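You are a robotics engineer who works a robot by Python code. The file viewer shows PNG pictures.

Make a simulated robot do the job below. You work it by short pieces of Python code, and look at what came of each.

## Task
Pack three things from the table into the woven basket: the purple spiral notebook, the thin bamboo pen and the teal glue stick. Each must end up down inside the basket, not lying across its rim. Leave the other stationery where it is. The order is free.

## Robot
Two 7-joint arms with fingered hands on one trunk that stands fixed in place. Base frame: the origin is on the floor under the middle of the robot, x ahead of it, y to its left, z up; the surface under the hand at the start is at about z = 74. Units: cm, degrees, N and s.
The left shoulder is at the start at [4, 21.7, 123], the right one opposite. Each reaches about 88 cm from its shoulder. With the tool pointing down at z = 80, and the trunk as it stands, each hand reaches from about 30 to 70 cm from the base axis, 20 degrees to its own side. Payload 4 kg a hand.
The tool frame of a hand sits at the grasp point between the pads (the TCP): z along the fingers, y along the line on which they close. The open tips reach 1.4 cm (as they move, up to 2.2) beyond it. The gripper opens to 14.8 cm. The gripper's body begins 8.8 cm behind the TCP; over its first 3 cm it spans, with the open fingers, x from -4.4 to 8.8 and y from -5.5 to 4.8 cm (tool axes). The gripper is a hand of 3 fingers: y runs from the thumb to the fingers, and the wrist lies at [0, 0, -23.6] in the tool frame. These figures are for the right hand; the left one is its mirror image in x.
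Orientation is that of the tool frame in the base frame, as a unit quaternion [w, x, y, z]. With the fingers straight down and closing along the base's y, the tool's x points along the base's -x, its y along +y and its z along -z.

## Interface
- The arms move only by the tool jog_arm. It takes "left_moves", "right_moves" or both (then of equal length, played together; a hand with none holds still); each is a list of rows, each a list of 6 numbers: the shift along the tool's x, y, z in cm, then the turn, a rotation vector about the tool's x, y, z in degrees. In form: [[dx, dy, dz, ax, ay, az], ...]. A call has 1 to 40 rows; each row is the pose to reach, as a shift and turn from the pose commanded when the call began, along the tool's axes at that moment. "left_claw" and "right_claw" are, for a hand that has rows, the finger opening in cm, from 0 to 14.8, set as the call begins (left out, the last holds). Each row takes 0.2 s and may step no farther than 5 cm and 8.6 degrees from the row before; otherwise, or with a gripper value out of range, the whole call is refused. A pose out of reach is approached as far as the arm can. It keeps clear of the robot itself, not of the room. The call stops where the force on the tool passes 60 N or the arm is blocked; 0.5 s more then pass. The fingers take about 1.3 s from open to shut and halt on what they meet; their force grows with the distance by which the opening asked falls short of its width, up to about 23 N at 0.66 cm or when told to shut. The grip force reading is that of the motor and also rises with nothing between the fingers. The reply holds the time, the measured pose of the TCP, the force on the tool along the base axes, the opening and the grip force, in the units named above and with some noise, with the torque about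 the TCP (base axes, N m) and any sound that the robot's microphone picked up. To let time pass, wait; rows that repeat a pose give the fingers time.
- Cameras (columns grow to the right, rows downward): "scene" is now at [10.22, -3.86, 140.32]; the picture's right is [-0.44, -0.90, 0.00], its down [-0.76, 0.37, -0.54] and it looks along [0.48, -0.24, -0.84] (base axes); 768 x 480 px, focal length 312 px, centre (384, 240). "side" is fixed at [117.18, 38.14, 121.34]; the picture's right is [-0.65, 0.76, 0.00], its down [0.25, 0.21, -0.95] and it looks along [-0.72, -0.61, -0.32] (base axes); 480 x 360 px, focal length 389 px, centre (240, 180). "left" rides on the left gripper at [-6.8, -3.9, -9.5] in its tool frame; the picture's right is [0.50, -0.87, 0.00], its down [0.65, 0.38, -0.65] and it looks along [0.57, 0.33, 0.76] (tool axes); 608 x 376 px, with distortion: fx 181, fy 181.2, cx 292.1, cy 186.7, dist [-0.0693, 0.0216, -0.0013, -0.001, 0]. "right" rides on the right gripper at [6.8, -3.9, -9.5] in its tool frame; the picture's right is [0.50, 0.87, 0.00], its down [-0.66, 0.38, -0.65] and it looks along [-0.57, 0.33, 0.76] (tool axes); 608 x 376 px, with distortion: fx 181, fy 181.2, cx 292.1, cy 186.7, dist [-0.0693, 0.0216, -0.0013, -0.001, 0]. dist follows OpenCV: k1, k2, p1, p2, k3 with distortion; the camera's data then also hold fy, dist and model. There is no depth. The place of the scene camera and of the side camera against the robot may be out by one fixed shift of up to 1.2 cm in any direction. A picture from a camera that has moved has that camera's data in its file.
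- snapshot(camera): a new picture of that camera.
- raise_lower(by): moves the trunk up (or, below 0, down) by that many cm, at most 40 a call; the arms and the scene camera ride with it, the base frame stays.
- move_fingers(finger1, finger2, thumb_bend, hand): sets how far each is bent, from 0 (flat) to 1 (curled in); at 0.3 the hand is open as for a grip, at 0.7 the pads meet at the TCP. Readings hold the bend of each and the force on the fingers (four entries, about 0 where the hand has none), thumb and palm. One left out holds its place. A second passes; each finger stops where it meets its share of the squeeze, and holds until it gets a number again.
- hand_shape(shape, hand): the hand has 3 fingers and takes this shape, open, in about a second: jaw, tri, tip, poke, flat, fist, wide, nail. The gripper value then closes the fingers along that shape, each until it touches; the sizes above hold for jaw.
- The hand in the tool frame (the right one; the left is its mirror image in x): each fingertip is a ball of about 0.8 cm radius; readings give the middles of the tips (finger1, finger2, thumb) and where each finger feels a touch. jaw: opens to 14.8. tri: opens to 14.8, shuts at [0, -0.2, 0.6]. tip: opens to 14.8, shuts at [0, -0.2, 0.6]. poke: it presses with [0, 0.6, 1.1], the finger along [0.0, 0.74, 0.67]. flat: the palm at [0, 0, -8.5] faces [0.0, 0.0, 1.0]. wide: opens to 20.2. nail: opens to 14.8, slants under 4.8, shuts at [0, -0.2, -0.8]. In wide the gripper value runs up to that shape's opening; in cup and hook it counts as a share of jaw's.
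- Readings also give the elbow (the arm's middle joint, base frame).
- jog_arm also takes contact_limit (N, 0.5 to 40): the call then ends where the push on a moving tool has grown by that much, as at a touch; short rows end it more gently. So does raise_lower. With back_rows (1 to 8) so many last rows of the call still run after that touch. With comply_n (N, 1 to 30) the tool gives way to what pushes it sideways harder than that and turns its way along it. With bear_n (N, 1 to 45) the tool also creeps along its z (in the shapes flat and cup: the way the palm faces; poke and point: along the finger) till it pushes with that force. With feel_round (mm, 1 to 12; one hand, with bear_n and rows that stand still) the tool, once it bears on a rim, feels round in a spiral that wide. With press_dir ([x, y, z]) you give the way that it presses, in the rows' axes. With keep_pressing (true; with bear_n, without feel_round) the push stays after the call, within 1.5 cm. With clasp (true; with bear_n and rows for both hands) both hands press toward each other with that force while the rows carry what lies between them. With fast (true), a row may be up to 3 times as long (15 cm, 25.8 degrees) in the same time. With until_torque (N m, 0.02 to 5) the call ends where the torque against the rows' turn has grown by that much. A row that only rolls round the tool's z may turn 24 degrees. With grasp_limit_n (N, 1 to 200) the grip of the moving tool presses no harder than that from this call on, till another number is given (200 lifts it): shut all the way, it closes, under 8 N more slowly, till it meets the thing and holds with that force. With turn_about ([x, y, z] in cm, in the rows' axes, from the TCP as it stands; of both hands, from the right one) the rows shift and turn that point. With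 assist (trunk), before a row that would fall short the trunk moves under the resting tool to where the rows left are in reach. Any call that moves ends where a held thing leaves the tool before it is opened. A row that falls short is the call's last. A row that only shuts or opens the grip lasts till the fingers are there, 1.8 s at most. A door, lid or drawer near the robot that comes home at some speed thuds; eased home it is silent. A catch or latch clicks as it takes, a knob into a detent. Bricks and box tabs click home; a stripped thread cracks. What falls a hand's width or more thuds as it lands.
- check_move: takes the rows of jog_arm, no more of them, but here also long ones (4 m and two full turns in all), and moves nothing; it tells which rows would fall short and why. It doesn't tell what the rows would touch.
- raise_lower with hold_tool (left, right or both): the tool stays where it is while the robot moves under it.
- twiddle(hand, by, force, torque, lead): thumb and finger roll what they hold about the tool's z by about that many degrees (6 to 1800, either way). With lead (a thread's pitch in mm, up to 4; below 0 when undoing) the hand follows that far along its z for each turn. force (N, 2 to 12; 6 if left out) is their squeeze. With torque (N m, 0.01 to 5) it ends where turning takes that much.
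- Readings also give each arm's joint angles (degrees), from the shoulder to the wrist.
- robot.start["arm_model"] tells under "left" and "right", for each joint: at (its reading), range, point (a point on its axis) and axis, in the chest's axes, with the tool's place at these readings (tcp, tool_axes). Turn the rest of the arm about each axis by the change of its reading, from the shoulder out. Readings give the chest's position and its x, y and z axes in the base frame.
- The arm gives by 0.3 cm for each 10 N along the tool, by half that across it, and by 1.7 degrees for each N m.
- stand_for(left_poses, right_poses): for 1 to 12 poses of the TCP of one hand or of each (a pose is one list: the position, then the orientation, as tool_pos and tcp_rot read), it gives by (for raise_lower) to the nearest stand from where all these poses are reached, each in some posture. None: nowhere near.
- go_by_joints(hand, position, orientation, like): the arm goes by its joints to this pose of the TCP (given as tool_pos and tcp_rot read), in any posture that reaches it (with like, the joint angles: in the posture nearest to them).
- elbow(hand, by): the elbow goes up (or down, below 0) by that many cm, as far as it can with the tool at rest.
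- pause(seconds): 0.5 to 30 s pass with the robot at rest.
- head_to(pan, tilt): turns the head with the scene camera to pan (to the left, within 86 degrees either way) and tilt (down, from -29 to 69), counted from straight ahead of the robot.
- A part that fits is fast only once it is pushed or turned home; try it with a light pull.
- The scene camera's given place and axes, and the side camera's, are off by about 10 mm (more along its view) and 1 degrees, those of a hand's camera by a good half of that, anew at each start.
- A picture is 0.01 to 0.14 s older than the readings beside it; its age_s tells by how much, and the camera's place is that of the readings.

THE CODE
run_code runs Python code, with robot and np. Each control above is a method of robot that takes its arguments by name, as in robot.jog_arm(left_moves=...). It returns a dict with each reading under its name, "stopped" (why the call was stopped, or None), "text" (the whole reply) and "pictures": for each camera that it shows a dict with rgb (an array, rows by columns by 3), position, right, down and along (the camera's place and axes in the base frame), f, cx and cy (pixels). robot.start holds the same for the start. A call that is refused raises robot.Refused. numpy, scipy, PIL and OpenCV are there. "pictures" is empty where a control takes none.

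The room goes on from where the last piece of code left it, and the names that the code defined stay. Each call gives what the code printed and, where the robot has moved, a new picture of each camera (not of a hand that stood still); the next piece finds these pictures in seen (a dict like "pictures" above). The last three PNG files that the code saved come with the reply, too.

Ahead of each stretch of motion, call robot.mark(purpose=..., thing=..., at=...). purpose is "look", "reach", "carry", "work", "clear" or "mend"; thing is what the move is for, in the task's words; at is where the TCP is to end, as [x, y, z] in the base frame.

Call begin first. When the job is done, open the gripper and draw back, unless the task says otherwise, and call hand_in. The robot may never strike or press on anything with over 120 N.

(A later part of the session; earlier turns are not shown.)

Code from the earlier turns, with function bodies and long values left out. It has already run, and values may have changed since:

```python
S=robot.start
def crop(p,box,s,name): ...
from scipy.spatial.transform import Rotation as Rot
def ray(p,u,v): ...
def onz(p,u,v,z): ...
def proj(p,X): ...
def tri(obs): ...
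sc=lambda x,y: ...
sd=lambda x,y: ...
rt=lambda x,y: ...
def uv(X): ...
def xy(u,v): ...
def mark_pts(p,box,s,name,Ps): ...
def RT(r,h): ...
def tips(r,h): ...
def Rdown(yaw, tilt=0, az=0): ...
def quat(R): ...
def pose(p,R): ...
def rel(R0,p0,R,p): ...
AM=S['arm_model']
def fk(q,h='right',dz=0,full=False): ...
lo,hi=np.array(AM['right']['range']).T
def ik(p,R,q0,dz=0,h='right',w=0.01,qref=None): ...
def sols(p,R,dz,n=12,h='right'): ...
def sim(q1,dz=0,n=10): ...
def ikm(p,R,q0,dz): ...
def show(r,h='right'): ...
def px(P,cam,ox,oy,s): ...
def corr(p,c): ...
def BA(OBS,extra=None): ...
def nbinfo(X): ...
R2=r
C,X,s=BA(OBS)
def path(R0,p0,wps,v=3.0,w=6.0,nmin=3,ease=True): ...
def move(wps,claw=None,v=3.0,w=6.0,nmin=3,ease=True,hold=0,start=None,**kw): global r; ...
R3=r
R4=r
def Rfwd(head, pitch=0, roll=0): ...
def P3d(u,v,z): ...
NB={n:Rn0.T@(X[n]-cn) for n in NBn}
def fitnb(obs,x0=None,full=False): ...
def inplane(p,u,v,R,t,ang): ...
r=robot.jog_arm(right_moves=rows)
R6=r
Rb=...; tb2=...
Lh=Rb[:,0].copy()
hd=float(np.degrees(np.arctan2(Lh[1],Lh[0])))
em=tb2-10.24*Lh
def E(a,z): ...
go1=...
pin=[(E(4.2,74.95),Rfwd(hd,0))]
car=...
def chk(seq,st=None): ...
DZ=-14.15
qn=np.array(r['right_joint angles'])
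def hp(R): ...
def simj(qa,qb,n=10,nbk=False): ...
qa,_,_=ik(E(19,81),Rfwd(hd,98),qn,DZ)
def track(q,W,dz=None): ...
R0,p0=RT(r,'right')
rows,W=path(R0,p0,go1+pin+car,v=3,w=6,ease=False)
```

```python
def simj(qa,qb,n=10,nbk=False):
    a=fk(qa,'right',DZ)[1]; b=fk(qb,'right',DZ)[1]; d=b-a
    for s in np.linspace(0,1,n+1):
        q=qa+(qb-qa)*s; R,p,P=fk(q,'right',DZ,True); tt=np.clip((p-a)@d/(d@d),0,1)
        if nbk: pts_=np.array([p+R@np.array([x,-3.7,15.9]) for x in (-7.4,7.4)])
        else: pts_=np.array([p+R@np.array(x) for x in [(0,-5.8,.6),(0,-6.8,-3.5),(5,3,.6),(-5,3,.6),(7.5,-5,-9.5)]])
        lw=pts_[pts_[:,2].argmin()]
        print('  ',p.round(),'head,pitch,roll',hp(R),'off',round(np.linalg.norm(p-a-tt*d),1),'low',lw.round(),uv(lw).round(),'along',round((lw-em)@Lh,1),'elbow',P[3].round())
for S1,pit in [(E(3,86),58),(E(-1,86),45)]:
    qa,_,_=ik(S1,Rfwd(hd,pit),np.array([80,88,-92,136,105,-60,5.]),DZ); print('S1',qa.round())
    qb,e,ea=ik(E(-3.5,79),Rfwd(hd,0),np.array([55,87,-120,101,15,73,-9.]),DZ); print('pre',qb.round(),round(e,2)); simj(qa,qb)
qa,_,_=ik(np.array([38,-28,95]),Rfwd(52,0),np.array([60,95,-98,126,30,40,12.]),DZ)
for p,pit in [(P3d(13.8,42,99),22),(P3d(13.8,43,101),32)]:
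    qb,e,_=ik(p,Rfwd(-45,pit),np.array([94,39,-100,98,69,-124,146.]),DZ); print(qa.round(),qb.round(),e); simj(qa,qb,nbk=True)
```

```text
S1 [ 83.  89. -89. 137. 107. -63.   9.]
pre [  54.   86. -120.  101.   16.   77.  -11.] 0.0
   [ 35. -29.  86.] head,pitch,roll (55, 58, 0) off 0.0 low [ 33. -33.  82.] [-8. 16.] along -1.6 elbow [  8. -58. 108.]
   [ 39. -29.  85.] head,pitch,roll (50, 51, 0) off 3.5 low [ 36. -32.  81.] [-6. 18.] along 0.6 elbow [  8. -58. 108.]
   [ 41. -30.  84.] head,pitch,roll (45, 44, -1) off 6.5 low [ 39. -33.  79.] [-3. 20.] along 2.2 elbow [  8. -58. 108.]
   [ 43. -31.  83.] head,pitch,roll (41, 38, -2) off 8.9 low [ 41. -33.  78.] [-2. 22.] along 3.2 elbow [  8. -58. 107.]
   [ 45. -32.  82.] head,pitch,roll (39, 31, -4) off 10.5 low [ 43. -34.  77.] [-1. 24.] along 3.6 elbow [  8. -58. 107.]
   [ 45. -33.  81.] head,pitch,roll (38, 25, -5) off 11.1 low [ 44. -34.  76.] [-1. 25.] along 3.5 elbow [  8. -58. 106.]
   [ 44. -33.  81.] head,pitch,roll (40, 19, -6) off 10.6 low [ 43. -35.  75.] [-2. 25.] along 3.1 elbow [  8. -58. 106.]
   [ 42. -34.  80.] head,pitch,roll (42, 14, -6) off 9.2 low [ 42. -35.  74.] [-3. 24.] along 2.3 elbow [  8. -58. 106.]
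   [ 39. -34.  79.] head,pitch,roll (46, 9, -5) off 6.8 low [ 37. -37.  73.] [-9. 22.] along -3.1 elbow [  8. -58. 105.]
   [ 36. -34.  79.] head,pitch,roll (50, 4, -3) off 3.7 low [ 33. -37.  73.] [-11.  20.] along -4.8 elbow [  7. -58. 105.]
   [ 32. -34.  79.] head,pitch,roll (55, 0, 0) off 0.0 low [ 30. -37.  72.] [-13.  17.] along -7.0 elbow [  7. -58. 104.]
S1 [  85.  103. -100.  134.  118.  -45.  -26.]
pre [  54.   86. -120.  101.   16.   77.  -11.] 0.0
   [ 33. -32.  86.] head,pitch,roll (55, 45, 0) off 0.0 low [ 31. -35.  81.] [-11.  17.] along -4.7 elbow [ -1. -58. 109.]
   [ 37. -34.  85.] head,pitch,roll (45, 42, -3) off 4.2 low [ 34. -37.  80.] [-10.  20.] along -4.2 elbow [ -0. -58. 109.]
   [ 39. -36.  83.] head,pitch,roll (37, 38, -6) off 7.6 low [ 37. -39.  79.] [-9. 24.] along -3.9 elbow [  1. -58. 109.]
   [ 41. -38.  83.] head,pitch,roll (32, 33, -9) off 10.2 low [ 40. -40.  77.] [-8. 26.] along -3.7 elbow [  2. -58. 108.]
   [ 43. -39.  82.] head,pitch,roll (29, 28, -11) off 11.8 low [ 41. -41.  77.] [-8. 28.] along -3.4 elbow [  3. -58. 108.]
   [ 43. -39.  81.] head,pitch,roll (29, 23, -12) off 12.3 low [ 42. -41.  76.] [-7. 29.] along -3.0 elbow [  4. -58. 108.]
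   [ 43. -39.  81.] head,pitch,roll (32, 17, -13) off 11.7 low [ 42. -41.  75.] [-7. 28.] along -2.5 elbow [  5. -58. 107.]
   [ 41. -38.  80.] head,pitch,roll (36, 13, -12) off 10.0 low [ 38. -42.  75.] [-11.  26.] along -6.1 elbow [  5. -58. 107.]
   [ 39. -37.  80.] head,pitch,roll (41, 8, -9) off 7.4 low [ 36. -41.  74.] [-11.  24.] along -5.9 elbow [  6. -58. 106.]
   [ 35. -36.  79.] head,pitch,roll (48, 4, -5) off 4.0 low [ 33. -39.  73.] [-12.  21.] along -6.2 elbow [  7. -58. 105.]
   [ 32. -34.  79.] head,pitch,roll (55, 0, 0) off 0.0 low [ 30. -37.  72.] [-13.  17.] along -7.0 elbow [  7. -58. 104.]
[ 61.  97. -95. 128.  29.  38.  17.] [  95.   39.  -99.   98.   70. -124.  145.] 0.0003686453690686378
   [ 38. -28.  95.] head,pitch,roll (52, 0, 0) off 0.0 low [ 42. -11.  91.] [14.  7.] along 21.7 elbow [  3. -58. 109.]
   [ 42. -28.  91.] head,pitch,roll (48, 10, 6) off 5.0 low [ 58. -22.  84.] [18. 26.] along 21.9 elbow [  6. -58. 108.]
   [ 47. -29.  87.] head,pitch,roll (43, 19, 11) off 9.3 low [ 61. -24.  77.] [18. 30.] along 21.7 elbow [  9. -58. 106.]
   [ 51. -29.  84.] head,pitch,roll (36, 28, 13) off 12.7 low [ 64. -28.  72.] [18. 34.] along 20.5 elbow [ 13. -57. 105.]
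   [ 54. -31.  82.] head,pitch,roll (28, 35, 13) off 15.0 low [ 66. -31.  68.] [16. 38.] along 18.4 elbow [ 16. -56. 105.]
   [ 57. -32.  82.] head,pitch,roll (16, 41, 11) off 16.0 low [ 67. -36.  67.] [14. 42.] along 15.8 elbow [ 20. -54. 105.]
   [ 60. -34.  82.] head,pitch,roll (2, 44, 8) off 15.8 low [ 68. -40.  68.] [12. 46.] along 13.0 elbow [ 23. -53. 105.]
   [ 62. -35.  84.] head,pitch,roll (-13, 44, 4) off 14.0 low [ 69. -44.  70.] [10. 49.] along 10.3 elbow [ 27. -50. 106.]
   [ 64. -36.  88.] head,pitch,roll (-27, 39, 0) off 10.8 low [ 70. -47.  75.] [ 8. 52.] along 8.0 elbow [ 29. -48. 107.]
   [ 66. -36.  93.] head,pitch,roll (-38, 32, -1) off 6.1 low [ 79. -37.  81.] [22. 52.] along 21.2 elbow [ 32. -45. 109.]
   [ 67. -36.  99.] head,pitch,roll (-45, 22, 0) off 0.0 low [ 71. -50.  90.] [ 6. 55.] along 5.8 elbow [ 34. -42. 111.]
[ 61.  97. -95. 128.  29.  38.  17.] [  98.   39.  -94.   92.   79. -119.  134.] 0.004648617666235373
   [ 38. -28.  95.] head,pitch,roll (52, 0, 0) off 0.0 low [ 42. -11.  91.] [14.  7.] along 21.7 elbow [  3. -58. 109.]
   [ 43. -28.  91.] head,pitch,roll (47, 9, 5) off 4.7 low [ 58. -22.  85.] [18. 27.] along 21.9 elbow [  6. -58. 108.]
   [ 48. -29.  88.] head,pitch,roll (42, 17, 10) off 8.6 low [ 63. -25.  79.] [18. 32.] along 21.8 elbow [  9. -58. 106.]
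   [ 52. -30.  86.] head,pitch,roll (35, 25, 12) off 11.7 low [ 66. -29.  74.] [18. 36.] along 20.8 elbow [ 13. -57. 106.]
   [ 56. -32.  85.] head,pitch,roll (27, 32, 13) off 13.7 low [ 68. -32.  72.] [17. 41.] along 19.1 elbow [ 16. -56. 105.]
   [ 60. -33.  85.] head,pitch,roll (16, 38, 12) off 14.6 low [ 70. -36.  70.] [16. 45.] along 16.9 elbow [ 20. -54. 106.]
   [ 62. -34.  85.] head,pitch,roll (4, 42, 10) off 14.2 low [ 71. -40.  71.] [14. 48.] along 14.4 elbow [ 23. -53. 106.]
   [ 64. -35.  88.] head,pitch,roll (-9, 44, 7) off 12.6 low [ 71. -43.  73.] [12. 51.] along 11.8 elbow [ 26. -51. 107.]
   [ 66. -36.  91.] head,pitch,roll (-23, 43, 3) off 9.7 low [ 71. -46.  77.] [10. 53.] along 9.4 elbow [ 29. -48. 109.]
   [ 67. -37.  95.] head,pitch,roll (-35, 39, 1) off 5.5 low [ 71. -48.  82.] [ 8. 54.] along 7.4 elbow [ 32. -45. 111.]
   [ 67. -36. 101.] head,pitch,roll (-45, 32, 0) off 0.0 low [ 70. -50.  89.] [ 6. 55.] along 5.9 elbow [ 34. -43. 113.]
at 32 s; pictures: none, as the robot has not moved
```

```python
def jac(q,dz):
    m=AM['right']; R=np.eye(3); t=np.zeros(3); A=[];P=[]
    for i in range(7):
        a=np.array(m['axis'][i]);a/=np.linalg.norm(a);p=np.array(m['point'][i]); A.append(R@a);P.append(R@p+t)
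        Ri=Rot.from_rotvec(a*np.radians(q[i]-m['at'][i])).as_matrix(); t=t+R@(p-Ri@p); R=R@Ri
    Cx=np.array(S['chest axes']).T; tc=R@np.array(m['tcp'])+t
    return np.array([np.r_[Cx@np.cross(a,tc-p),Cx@a*30] for a,p in zip(A,P)]).T
def dls(q,W,dz=None,k0=0.0):
    dz=DZ if dz is None else dz; q=np.array(q,float); out=[]
    for p,R in W:
        for it in range(6):
            Rt,pt=fk(q,'right',dz); e=np.r_[p-pt,Rot.from_matrix(R@Rt.T).as_rotvec()*30]; J=jac(q,dz)
            w=np.ones(7)
            for _ in range(3):
                Jw=J*w; dq=np.degrees(w*(Jw.T@np.linalg.solve(Jw@Jw.T+0.5*np.eye(6),e)))
                bad=((q+dq>hi-2)&(dq>0))|((q+dq<lo+2)&(dq<0))
                if not (bad&(w>0)).any(): break
                w[bad]=0
            q=q+dq*min(1,8/max(abs(dq).max(),1e-6))
        Rt,pt=fk(q,'right',dz); out.append((q.copy(),np.linalg.norm(p-pt)))
    return out
q=np.array(R2['right_joint angles']); Ra,pa=fk(q,'right',DZ)
print(dls(q,[(pa+[0,0,-z],Ra) for z in range(1,11)])[-1][0].round(),R3['right_joint angles'])
q=np.array(R4['right_joint angles']); Ra,pa=fk(q,'right',DZ); Rz,pz=fk(np.array(R6['right_joint angles']),'right',DZ)
print(dls(q,path(Ra,pa,[(pz,Rz)],1,2)[1])[-1][0].round(),R6['right_joint angles'])
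def run(q,seq,st,step=3):
    rows,W=path(*st,seq,v=3,w=6,ease=False); o=dls(q,W)
    for i,((q,e),(p,R)) in enumerate(zip(o,W)):
        if i%step==0 or i==len(W)-1: print('  ',p.round(),hp(R),q.round(),round(e,1),fk(q,'right',DZ,True)[2][3].round())
    return o[-1][0]
st=RT(r,'right')
print('c'); ro=-120
goc=[(st[1]+0.3*Lh+[0,0,3],st[0]),([44,-26,88],Rfwd(0,75,-20)),([46,-42,90],Rfwd(-5,40,-60)),([43,-46,86],Rfwd(5,5,-100)),(E(-3.5,80),Rfwd(hd,0,ro)),(E(-2.6,75.4),Rfwd(hd,0,ro)),(E(4.2,74.95),Rfwd(hd,0,ro))]
qc=run(qn,goc,st)
carc=[(p,R@Rot.from_euler('z',ro,degrees=True).as_matrix()) for p,R in car]
qc2=run(qc,carc,(goc[-1][1],goc[-1][0]))
print('a'); qa2=run([54,78,-120,101,20,70,-11],car,(pin[0][1],pin[0][0]))
print('b'); qb2=run([-24,33,17,101,150,-74,-76],car,(pin[0][1],pin[0][0]))
```

```text
[ 82.  46. -97. 120. 108. -97.  50.] [83.2, 45.0, -98.4, 119.4, 108.5, -97.6, 50.2]
[  88.   30. -104.  104.  121. -105.   54.] [88.5, 29.8, -105.3, 104.5, 121.1, -103.9, 53.1]
c
   [ 44. -16.  79.] (-125, 78, 0) [  92.   29. -105.  104.  125. -106.   53.] 0.0 [ 37. -37. 109.]
   [ 44. -19.  84.] (-69, 86, -4) [  98.   39. -103.  116.  121. -101.   67.] 0.0 [ 34. -43. 112.]
   [ 44. -24.  87.] (-4, 79, -5) [ 102.   53. -102.  126.  113.  -97.   77.] 0.0 [ 28. -49. 113.]
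   [ 44. -30.  89.] (-7, 68, -12) [ 102.   64. -101.  133.  101.  -98.   74.] 0.0 [ 22. -53. 112.]
   [ 45. -36.  90.] (-9, 55, -26) [ 97.  77. -98. 136.  84. -90.  51.] 0.0 [ 15. -57. 110.]
   [ 46. -42.  90.] (-6, 42, -39) [ 92.  89. -99. 136.  61. -70.  28.] 0.0 [  8. -58. 108.]
   [ 46. -44.  90.] (-5, 30, -55) [  87.   95. -105.  137.   32.  -56.   22.] 0.0 [  4. -58. 108.]
   [ 45. -45.  88.] (-2, 19, -70) [  85.   98. -117.  133.   -9.  -45.   32.] 0.0 [  1. -58. 108.]
   [ 43. -46.  87.] (3, 8, -80) [  86.   98. -130.  126.  -50.  -48.   53.] 0.0 [  1. -58. 107.]
   [ 41. -45.  85.] (16, 2, -76) [  83.   97. -135.  116.  -84.  -53.   76.] 0.0 [  1. -58. 107.]
   [ 36. -40.  84.] (32, 0, -70) [  79.   96. -138.  112. -106.  -63.   88.] 0.0 [  2. -58. 107.]
   [ 32. -35.  81.] (49, 0, -63) [  76.   90. -141.  107. -117.  -73.   91.] 0.0 [  5. -58. 106.]
   [ 32. -33.  75.] (55, 0, -60) [  67.   76. -144.   96. -107.  -86.   86.] 0.0 [ 13. -57. 102.]
   [ 36. -28.  75.] (55, 0, -60) [  68.   70. -142.  100. -103.  -77.   78.] 0.0 [ 16. -55. 101.]
   [ 36. -28.  78.] (55, 0, -60) [  74.   74. -144.  106. -107.  -72.   78.] 0.0 [ 15. -56. 103.]
   [ 37. -28.  87.] (54, 0, -60) [  94.   91. -143.  120. -127.  -49.   88.] 0.0 [  5. -58. 106.]
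   [ 40. -28.  95.] (47, 0, -60) [ 104.   98. -134.  130. -131.  -27.   91.] 0.0 [  1. -58. 106.]
   [ 48. -28.  98.] (29, 0, -60) [ 116.   84. -144.  134.  -49.  -36.   24.] 0.0 [ 10. -58. 109.]
   [ 55. -29.  98.] (11, 3, -60) [ 112.   68. -140.  133.  -12.  -67.   20.] 0.0 [ 19. -55. 112.]
   [ 60. -31.  98.] (-7, 6, -60) [ 107.   56. -131.  127.   17.  -90.   24.] 0.0 [ 26. -51. 113.]
   [ 63. -33.  98.] (-23, 12, -59) [ 105.   47. -123.  118.   44. -105.   29.] 0.0 [ 30. -47. 114.]
   [ 66. -35.  98.] (-40, 18, -56) [ 105.   38. -118.  104.   66. -115.   32.] 0.0 [ 34. -42. 115.]
   [ 68. -38.  93.] (-45, 32, -47) [ 101.   37. -115.   89.   72. -101.   18.] 0.0 [ 34. -41. 113.]
   [ 68. -37.  83.] (-45, 43, -39) [  94.   36. -114.   84.   74.  -91.   13.] 0.0 [ 35. -41. 109.]
   [ 64. -33.  86.] (-45, 50, -34) [  98.   37. -113.   93.   85.  -98.   18.] 0.0 [ 35. -41. 112.]
   [ 63. -32.  96.] (-45, 60, -26) [ 109.   38. -108.   86.  108. -104.    6.] 0.0 [ 33. -42. 118.]
a
   [ 36. -28.  78.] (55, 0, 0) [  55.   78. -118.  106.   28.   65.  -14.] 0.0 [ 11. -57. 102.]
   [ 37. -28.  87.] (54, 0, 0) [  65.   91. -114.  120.   28.   49.    1.] 0.0 [  6. -58. 107.]
   [ 40. -28.  95.] (47, 0, 0) [  73.   96. -108.  130.   43.   32.    7.] 0.0 [  3. -58. 108.]
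   [ 48. -28.  98.] (29, 0, 0) [  82.   86. -107.  134.  117.   32.  -59.] 0.0 [  9. -58. 107.]
   [ 55. -29.  98.] (11, 3, 0) [  86.   74. -107.  133.  140.   60.  -89.] 0.0 [ 17. -56. 107.]
   [ 60. -31.  98.] (-7, 6, 0) [  88.   61. -106.  127.  145.   87. -103.] 0.0 [ 24. -52. 107.]
   [ 63. -33.  98.] (-23, 12, 1) [  92.   51. -105.  118.  152.  108. -111.] 0.0 [ 29. -48. 109.]
   [ 66. -35.  98.] (-40, 18, 1) [  95.   41. -104.  104.  160.  121. -116.] 0.0 [ 33. -43. 111.]
   [ 68. -38.  93.] (-45, 32, 0) [  78.   39.  -76.   89.  162.  118. -133.] 0.0 [ 34. -42. 103.]
   [ 68. -37.  83.] (-45, 43, 0) [  63.   35.  -60.   84.  162.  115. -138.] 0.0 [ 33. -40.  96.]
   [ 64. -33.  86.] (-45, 50, 0) [  66.   35.  -60.   93.  161.  131. -145.] 0.0 [ 33. -41.  97.]
   [ 63. -32.  96.] (-45, 60, 0) [  78.   34.  -55.   86.  160.  152. -167.] 0.0 [ 35. -40. 104.]
b
   [ 36. -28.  78.] (55, 0, 0) [-23.  35.  17. 106. 148. -70. -72.] 0.0 [ -5. -43.  81.]
   [ 37. -28.  87.] (54, 0, 0) [-27.  43.  23. 120. 144. -58. -60.] 0.0 [ -5. -47.  84.]
   [ 40. -28.  95.] (47, 0, 0) [-26.  51.  26. 130. 131. -38. -48.] 0.0 [ -3. -51.  88.]
   [ 48. -28.  98.] (29, 0, 0) [-44. 103.  11. 134. 105.  46. -49.] 0.0 [ 12. -57. 113.]
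   [ 55. -29.  98.] (11, 3, 0) [-57. 121.  22. 133. 124.  76. -68.] 0.0 [ 22. -52. 117.]
   [ 60. -31.  98.] (-7, 6, 0) [-60. 135.  28. 127. 142.  94. -75.] 0.0 [ 28. -47. 120.]
   [ 63. -33.  98.] (-23, 12, 1) [-61. 143.  30. 121. 157. 103. -74.] 1.2 [ 31. -42. 121.]
   [ 66. -35.  98.] (-40, 18, 1) [-61. 143.  31. 122. 157. 116. -80.] 5.7 [ 31. -42. 121.]
   [ 68. -38.  93.] (-45, 32, 0) [-61. 132.  26. 121. 157.  95. -67.] 9.9 [ 28. -48. 119.]
   [ 68. -37.  83.] (-45, 43, 0) [-61. 132.  12. 115. 157.  66. -37.] 10.9 [ 27. -48. 119.]
   [ 64. -33.  86.] (-45, 50, 0) [-61. 132.  14. 125. 157.  76. -41.] 10.7 [ 27. -48. 119.]
   [ 63. -32.  96.] (-45, 60, 0) [-68. 132.  33. 132. 157. 101. -60.] 12.3 [ 29. -48. 116.]
at 32 s; pictures: none, as the robot has not moved
```

```python
def summ(q,seq,st):
    rows,W=path(*st,seq,v=3,w=6,ease=False); o=dls(q,W); Q=np.array([a for a,_ in o])
    return Q[-1].round(),round(max(e for _,e in o),1),round(abs(Q[:,5]).min()),round(abs(np.diff(Q,axis=0)).max())
def gor(h2,dv=0):
    Wd=np.array([Lh[1],-Lh[0],0])
    return [(st[1]+0.3*Lh+[0,0,3],st[0]),(E(11,83),Rfwd(hd,85)),(E(3,84.5)+dv*Wd*.7,Rfwd((hd+h2)/2,55)),(E(-2.5,82.5)+dv*Wd,Rfwd(h2,30)),(E(-3.8,78)+dv*Wd*.3,Rfwd((2*hd+h2)/3,8)),(E(-2.6,75.4),Rfwd(hd,0))]
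for dv in (0,5):
  for h2 in (55,45,40,35,30,25,20,15):
    print(dv,h2,summ(qn,gor(h2,dv),st))
def probe(seq,st=None):
    R0,p0=st or RT(r,'right'); p,R=seq[-1]; out=[]
    for sg in (1,-1):
        ex=[(p,R@Rot.from_euler('z',sg*a,degrees=True).as_matrix()) for a in (40,80,110,140,170,200,230,260)]
        t=robot.check_move(right_moves=[rel(R0,p0,Rr,pp) for pp,Rr in seq+ex])['text'].split('\n')[0]; out.append(t[:150])
    return out
print(probe(go1))
```

```text
0 55 (array([  92.,  108., -123.,  126.,  157.,  -33.,  -83.]), np.float64(9.1), 30, 23)
0 45 (array([ 135.,  133., -143.,  109.,  160.,  -75.,  -70.]), np.float64(8.4), 18, 28)
0 40 (array([  87.,  102., -123.,  137.,  120.,   -5.,  -59.]), np.float64(10.2), 5, 30)
0 35 (array([  58.,   78., -132.,   96.,   20.,   83.,  -20.]), np.float64(0.2), 1, 18)
0 30 (array([  67.,   76., -144.,   96.,   22.,   86.,  -24.]), np.float64(1.0), 2, 19)
0 25 (array([  67.,   76., -144.,   96.,   22.,   86.,  -24.]), np.float64(1.6), 2, 34)
0 20 (array([  67.,   76., -143.,   96.,   22.,   86.,  -24.]), np.float64(2.1), 1, 48)
0 15 (array([ 102.,  116., -145.,  141.,  -79.,   -3.,  128.]), np.float64(8.7), 3, 47)
5 55 (array([  69.,   97., -104.,  130.,  152.,  -16.,  -83.]), np.float64(9.3), 16, 22)
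5 45 (array([  97.,  112., -127.,  127.,  158.,  -35.,  -85.]), np.float64(9.4), 23, 25)
5 40 (array([ 125.,  130., -137.,  118.,  156.,  -63.,  -68.]), np.float64(10.2), 16, 24)
5 35 (array([  92.,  105., -125.,  137.,  122.,  -10.,  -59.]), np.float64(10.3), 8, 26)
5 30 (array([  65.,   77., -141.,   96.,   22.,   85.,  -23.]), np.float64(0.0), 4, 16)
5 25 (array([  67.,   76., -144.,   96.,   22.,   86.,  -24.]), np.float64(0.0), 2, 28)
5 20 (array([  67.,   76., -144.,   96.,   22.,   86.,  -24.]), np.float64(0.4), 1, 46)
5 15 (array([ 101.,  109., -143.,  139.,  -65.,   -1.,  121.]), np.float64(8.9), 1, 48)
['right hand would fall short: row 12, 13, 14 (row 12: joint 5 at its end (1 is at the shoulder); short by 0.1 cm and 306.0 degrees; another posture of ', 'right hand would fall short: row 11, 12, 13, 14 (row 11: joint 5, 7 at its end (1 is at the shoulder); short by 0.2 cm and 8.0 degrees; another postur']
at 32 s; pictures: scene, side
```

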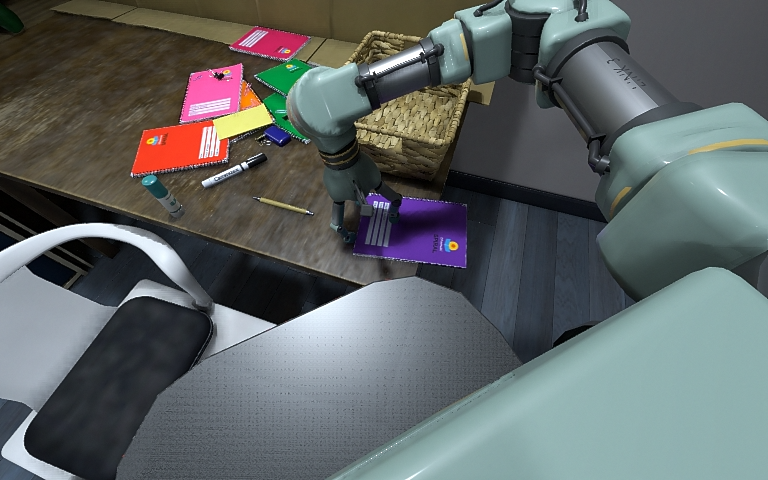

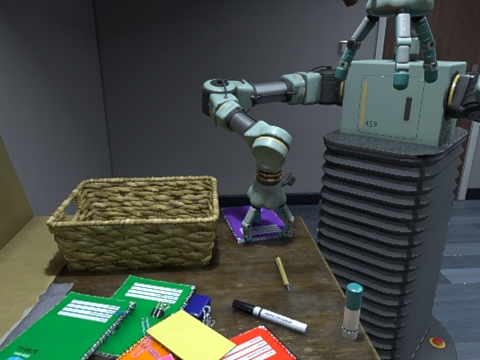

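```python
def probe2(seq,st=None,v=3.2,w=7.0):
    R0,p0=st or RT(r,'right'); rows,W=path(R0,p0,seq,v=v,w=w); p,R=seq[-1]; print(len(rows),'rows')
    for sg in (1,-1):
        ex=[rel(R0,p0,R@Rot.from_euler('z',sg*a,degrees=True).as_matrix(),p) for a in (80,140,175,230)]
        print('  ',robot.check_move(right_moves=rows+ex)['text'].split('\n')[0][:170])
for dv,h2 in [(0,35),(0,30),(3,32),(3,27),(3,22),(5,27)]:
    print(dv,h2); probe2(gor(h2,dv))
```

```text
0 35
21 rows
   right hand would fall short: row 25 (row 25: joint 3, 4, 5 at its end (1 is at the shoulder); short by 0.2 cm and 101.0 degrees; another posture of the arm reaches the la
   right hand would fall short: row 25 (row 25: joint 4 at its end (1 is at the shoulder); short by 0.2 cm and 229.0 degrees; another posture of the arm reaches the last pos
0 30
21 rows
   right hand would fall short: row 25 (row 25: joint 3, 4, 5 at its end (1 is at the shoulder); short by 0.2 cm and 101.0 degrees; another posture of the arm reaches the la
   right hand would fall short: row 25 (row 25: joint 4 at its end (1 is at the shoulder); short by 0.2 cm and 229.0 degrees; another posture of the arm reaches the last pos
3 32
21 rows
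   right hand would fall short: row 25 (row 25: joint 3, 4, 5 at its end (1 is at the shoulder); short by 0.2 cm and 101.0 degrees; another posture of the arm reaches the la
   right hand would fall short: row 25 (row 25: joint 4 at its end (1 is at the shoulder); short by 0.2 cm and 229.0 degrees; another posture of the arm reaches the last pos
3 27
22 rows
   right hand would fall short: row 26 (row 26: joint 3, 4, 5 at its end (1 is at the shoulder); short by 0.2 cm and 102.0 degrees; another posture of the arm reaches the la
   right hand would fall short: row 26 (row 26: joint 4 at its end (1 is at the shoulder); short by 0.2 cm and 228.0 degrees; another posture of the arm reaches the last pos
3 22
23 rows
   right hand would fall short: row 27 (row 27: joint 3, 4, 5 at its end (1 is at the shoulder); short by 0.2 cm and 102.0 degrees; another posture of the arm reaches the la
   right hand would fall short: row 27 (row 27: joint 4 at its end (1 is at the shoulder); short by 0.3 cm and 228.0 degrees; another posture of the arm reaches the last pos
5 27
22 rows
   right hand would fall short: row 26 (row 26: joint 3, 4, 5 at its end (1 is at the shoulder); short by 0.2 cm and 102.0 degrees; another posture of the arm reaches the la
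   right hand would fall short: row 26 (row 26: joint 4 at its end (1 is at the shoulder); short by 0.2 cm and 228.0 degrees; another posture of the arm reaches the last pos
at 32 s; pictures: scene, side
```

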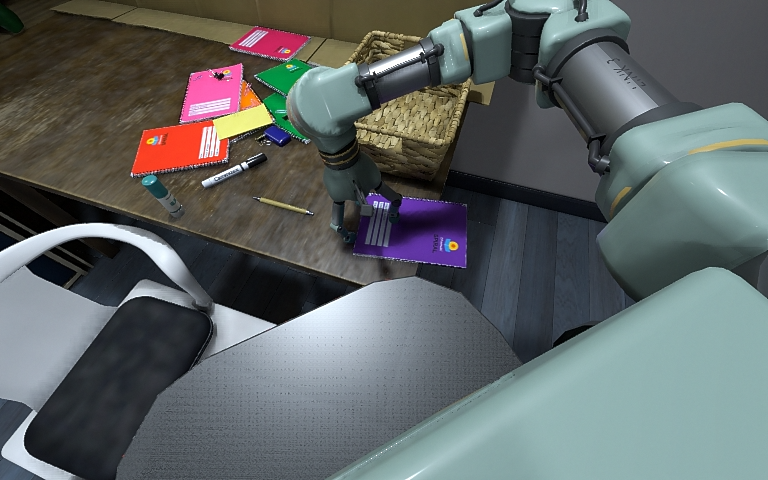

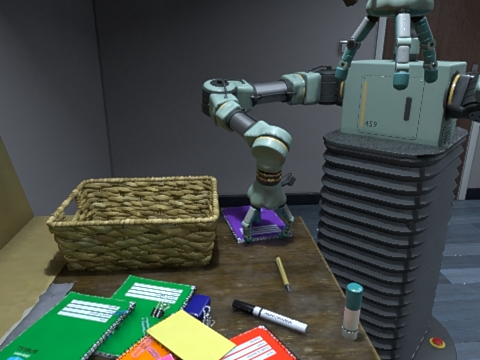

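```python
st=RT(r,'right')
seq=gor(29,2); seq=[(st[1]+0.8*Lh+[0,0,.5],st[0]),(st[1]+0.6*Lh+[0,0,3.5],st[0])]+seq[1:]
rows,W=path(*st,seq,v=2.8,w=6.5); print(len(rows),np.array(rows[:4]))
print(robot.check_move(right_moves=rows)['text'])
robot.mark(purpose='reach',thing='purple spiral notebook',at=[float(a) for a in E(4.2,74.95)])
r=robot.jog_arm(right_moves=rows); show(r); print(r['text'][-420:])
```

```text
24 [[ 0.01  0.61 -0.46  0.   -0.    0.  ]
 [ 0.    0.41 -1.76  0.   -0.    0.  ]
 [-0.   -0.26 -3.77 -0.78  0.01 -0.03]
 [ 0.02 -2.31 -4.7  -5.71  0.05 -0.26]]
every row is in reach
right fingertips at the last pose, as now bent (base frame): [[29.1, -31.0, 77.8], [36.0, -35.8, 77.8], [32.5, -33.4, 70.6]]
stopped: None t 37.1
  tool_pos [32.1, -33.95, 75.42]
  tcp_rot [0.21, 0.213, 0.677, 0.672]
  contact_force [0.1, 0.4, -0.3]
  ft_torque [-0.01, -0.02, 0.02]
  finger_gap 7.96
  finger_force 0.2
  shape wide
  bend [0.48, 0.49, 0.49]
  finger forces [0.0, 0.0, 0.0, 0.1, 0.1, 0.0]
  fingertips [[4.25, 2.43, 0.64], [-4.11, 2.45, 0.59], [0.0, -4.74, 0.59]]
  joint angles [66.3, 78.1, -141.5, 96.7, 21.3, 83.8, -21.6]
  elbow [11.66, -57.1, 102.53]
  chest [0.3, -0.19, 108.5] []
ps: [[4.25, 2.43, 0.64], [-4.11, 2.45, 0.59], [0.0, -4.74, 0.59]]
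right_joint angles: [66.3, 78.1, -141.5, 96.7, 21.3, 83.8, -21.6]
right_elbow: [11.66, -57.1, 102.53]
right joints allow a turn about the tool's z of: [190.0, -160.0]
trunk travel left (down, up): [-25.7, 24.9]
chest position: [0.3, -0.19, 108.5]
chest axes: [[1.0, 0.0, -0.0034], [0.0, 1.0, 0.0016], [0.0034, -0.0016, 1.0]]
head pan, tilt: [-26.3, 57.2]
at 37 s; pictures: scene, right, side
```

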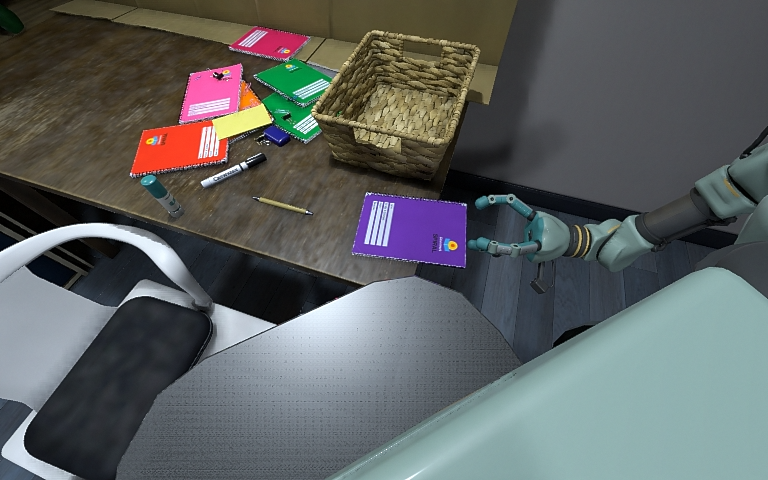

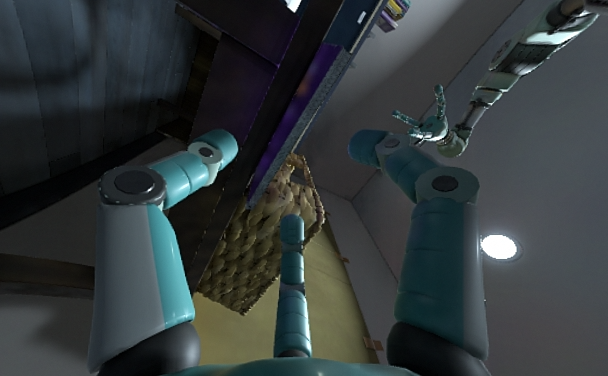

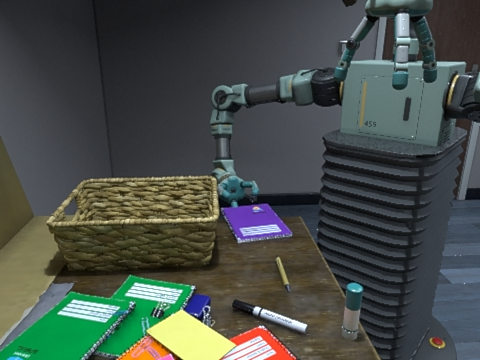

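```python
P7=dict(seen); R7=r
N=[(tb2+Rb@NB[n]+[0,0,dz_],.08) for n in ['nr','fr'] for dz_ in (0,-.75)]+[(em+a*np.array([Lh[1],-Lh[0],0])+[0,0,dz_],.08) for a in (-4,0,4) for dz_ in (0,-.75)]+[(P3d(0.1,v_,74),.15) for v_ in (8,11,14.5,18,22)]
mark_pts(corr(P7['right'],C['right']),(160,0,420,260),4,'a.png',N+[(x,.8) for x in tips(r,'right')])
qn=np.array(r['right_joint angles']); st=RT(r,'right')
def carr(pm,hm=32,z=99):
    return [(E(4.2,74.95),Rfwd(hd,0)),(E(4.2,80),Rfwd(hd,0)),([38.5,-28,92],Rfwd(50,3)),([48,-28.5,z-1],Rfwd(hm,pm)),([59,-31.5,z+.5],Rfwd(-5,(pm+28)/2)),(P3d(13.8,42.5,z),Rfwd(-45,28)),(P3d(13.8,45.7,87.6),Rfwd(-45,40)),(P3d(13.8,41,82.3),Rfwd(-45,45))]
for pm in (5,10,14,18,22,26,30):
    print(pm,summ(qn,carr(pm),st))
```

```text
5 (array([  62.,   35.,  -61.,   87.,  161.,  119., -138.]), np.float64(1.5), 13, 43)
10 (array([ 31.,  68., -66.,  89.,  98.,  29., -18.]), np.float64(15.7), 4, 48)
14 (array([ 102.,   32., -130.,   87.,   78.,  -82.,  140.]), np.float64(0.1), 5, 31)
18 (array([  95.,   35., -118.,   87.,   76.,  -91.,  138.]), np.float64(0.0), 6, 17)
22 (array([  70.,   38.,  -74.,   87.,   66., -114.,  128.]), np.float64(0.0), 5, 27)
26 (array([  52.,   28.,  -41.,   87.,   51., -125.,  112.]), np.float64(0.2), 1, 45)
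30 (array([-61., 142.,  33., 102.,  74., -65., 139.]), np.float64(6.4), 0, 47)
at 37 s; pictures: a.png
```

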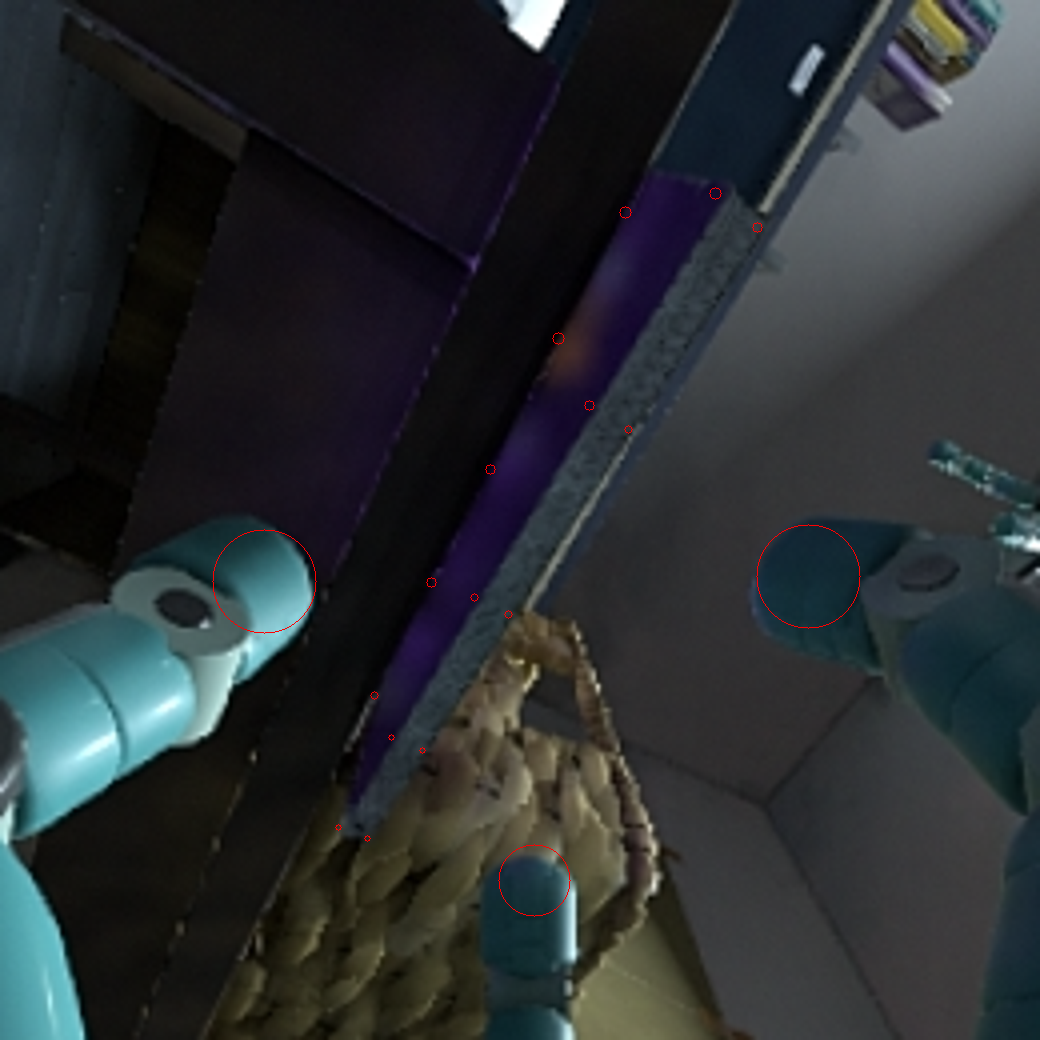

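```python
Rs_,ps_=RT(S,'right'); pcam=S['pictures']['right']
Rtc=Rs_.T@np.c_[pcam['right'],pcam['down'],pcam['along']]; ptc=Rs_.T@(pcam['position']-ps_)
def cur(n=3):
    Rl=[];pl=[]
    for i in range(n):
        p=robot.snapshot(camera='right')['pictures']['right']; R=np.c_[p['right'],p['down'],p['along']]@Rtc.T; Rl.append(R); pl.append(p['position']-R@ptc)
    return Rot.from_matrix(Rl).mean().as_matrix(),np.mean(pl,0)
st=cur(); print(st[1],hp(st[0]),ptc)
Rp=Rfwd(hd,0)
move([(E(2.6,75.25),Rp)],claw=6,v=1.6,ease=False,start=st)
st2=(Rp,E(2.6,75.25))
move([(E(4.2,75.05),Rp)],v=.4,ease=False,start=st2,contact_limit=4)
print((np.array(r['right_tool_pos'])-em)@Lh,[ (x,uv(x)) for x in tips(r,'right')])
```

```text
[ 32.05 -34.04  75.29] (55, 0, 0) [ 6.89 -3.93 -9.48]
4 rows
stopped: None t 38.5
  tool_pos [35.22, -29.33, 75.33]
  tcp_rot [0.212, 0.209, 0.675, 0.675]
  contact_force [-0.5, 0.1, -0.6]
  ft_torque [0.0, -0.02, -0.02]
  finger_gap 6.0
  finger_force 0.1
  shape wide
  bend [0.54, 0.54, 0.53]
  finger forces [0.1, 0.0, 0.1, 0.0, 0.0, 0.0]
  fingertips [[3.27, 1.84, 0.48], [-3.23, 1.78, 0.61], [-0.08, -3.77, 0.52]]
  joint angles [53.0, 75.9, -121.4, 100.6, 26.1, 71.5, -18.0]
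  elbow [12.11, -56.37, 100.23]
  chest [0.39, -0.12, 108.67] []
5 rows
stopped: None t 40.0
  tool_pos [36.08, -27.92, 75.19]
  tcp_rot [0.212, 0.209, 0.675, 0.675]
  contact_force [-0.1, -0.2, 0.7]
  ft_torque [0.01, 0.01, -0.03]
  finger_gap 6.1
  finger_force 0.0
  shape wide
  bend [0.54, 0.54, 0.53]
  finger forces [0.0, 0.0, 0.1, 0.0, 0.0, 0.1]
  fingertips [[3.36, 1.87, 0.51], [-3.29, 1.92, 0.64], [-0.08, -3.77, 0.52]]
  joint angles [53.2, 74.5, -120.6, 101.4, 28.4, 69.2, -18.3]
  elbow [12.6, -56.3, 100.44]
  chest [0.4, -0.1, 108.67] []
4.418284656678509 [(array([ 33.6 , -25.59,  77.05]), array([-2.33, 11.52])), (array([ 39.14, -29.26,  77.12]), array([-1.  , 18.03])), (array([ 36.46, -27.54,  71.42]), array([-1.69, 14.92]))]
at 40 s; pictures: scene, right, side
```

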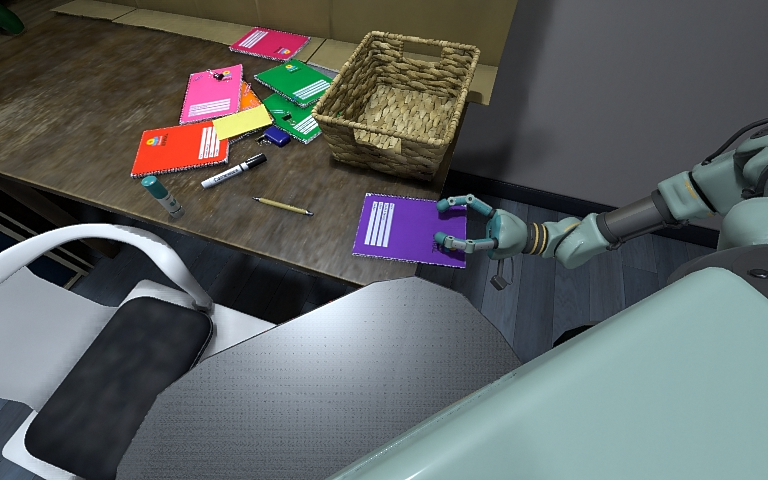

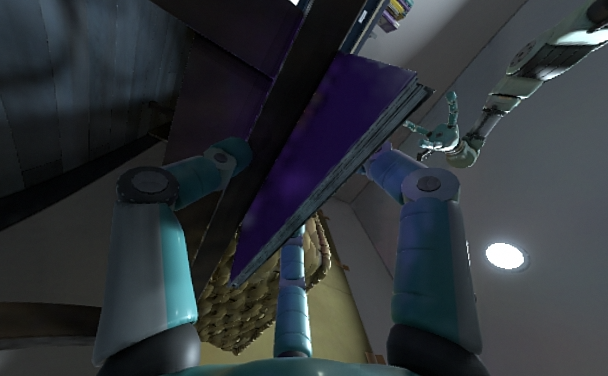

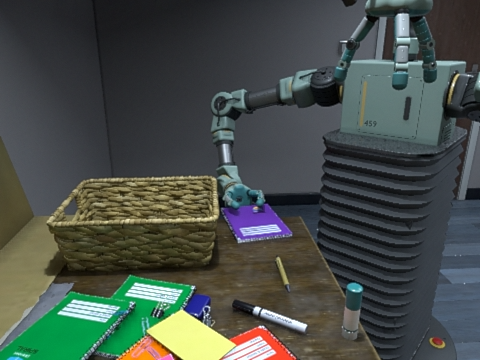

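```python
r=robot.jog_arm(right_moves=[[0,-.15,0,0,0,0]]*5,right_claw=0,grasp_limit_n=18); show(r)
```

```text
stopped: None t 41.7
  tool_pos [35.99, -27.92, 75.06]
  tcp_rot [0.211, 0.21, 0.676, 0.675]
  contact_force [0.6, -0.6, 0.0]
  ft_torque [0.0, -0.02, 0.01]
  finger_gap 1.13
  finger_force 0.0
  shape wide
  bend [0.66, 0.67, 0.67]
  finger forces [0.0, 0.0, 0.0, 0.1, 1.0, 0.0]
  fingertips [[1.3, 0.77, 0.52], [-1.17, 0.77, 0.71], [-0.05, -1.67, 0.72]]
  joint angles [52.9, 74.2, -120.5, 101.1, 28.4, 69.3, -18.5]
  elbow [13.1, -56.14, 99.76]
  chest [0.4, -0.12, 108.67] [('right_touch', [None, None, [0.01, -0.86, 0.63]])]
at 42 s; pictures: scene, right, side
```

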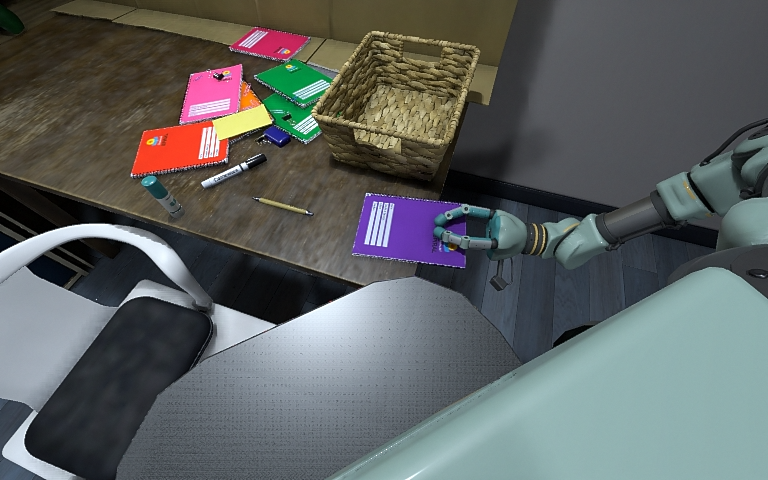

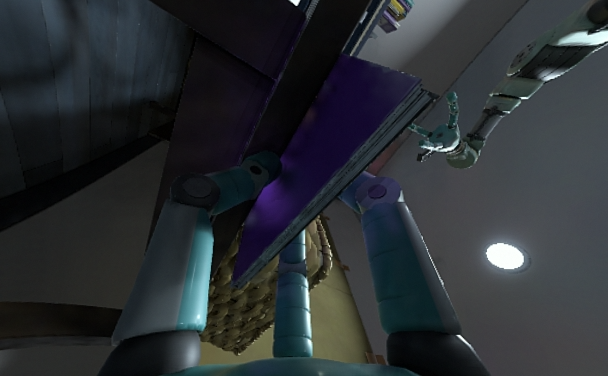

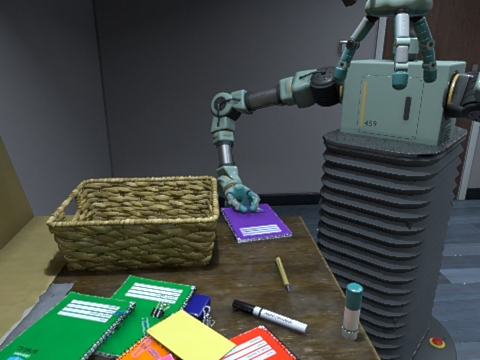

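```python
r=robot.pause(seconds=0.5); show(r)
```

```text
stopped: None t 42.4
  tool_pos [36.1, -27.99, 74.97]
  tcp_rot [0.212, 0.209, 0.675, 0.675]
  contact_force [1.0, 1.7, 0.3]
  ft_torque [0.01, 0.01, 0.0]
  finger_gap 0.84
  finger_force 17.6
  shape wide
  bend [0.7, 0.7, 0.65]
  finger forces [0.1, 0.0, 0.0, 0.0, 3.7, 0.0]
  fingertips [[0.71, 0.45, 0.64], [-0.63, 0.39, 0.53], [-0.02, -1.72, 0.59]]
  joint angles [52.9, 74.2, -120.5, 101.2, 28.4, 69.3, -18.5]
  elbow [13.1, -56.14, 99.76]
  chest [0.39, -0.09, 108.67] [('right_touch', [None, None, [0.05, -1.03, 0.6]])]
at 42 s; pictures: scene, side
```

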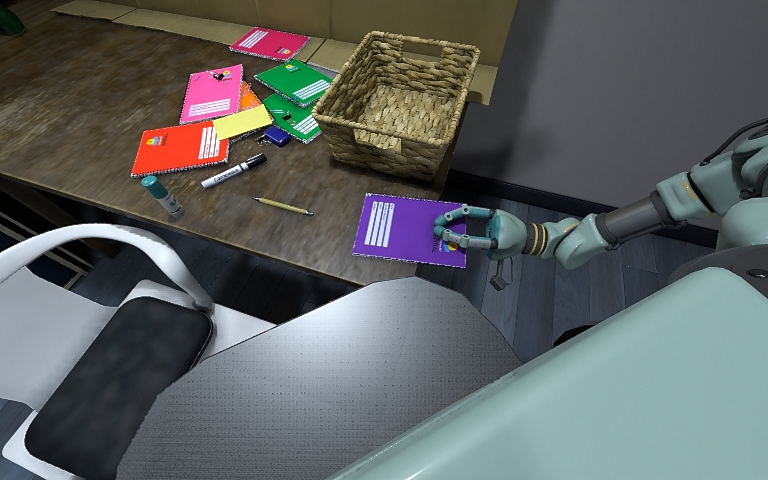

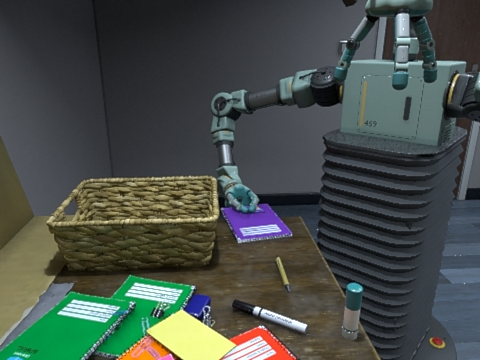

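```python
sn=robot.snapshot(camera='right'); print(sn['text'][:1500]); p=sn['pictures']['right']
im=np.clip((p['rgb']/255.)**0.6*255,0,255).astype(np.uint8); crop({'rgb':im},(150,40,450,310),4,'a.png')
p=robot.snapshot(camera='side')['pictures']['side']; crop(p,(205,165,305,250),11,'b.png')
p=robot.snapshot(camera='scene')['pictures']['scene']; crop(p,(400,185,530,290),8,'c.png')
```

```text
taken
at 42 s; pictures: a.png, b.png, c.png
```

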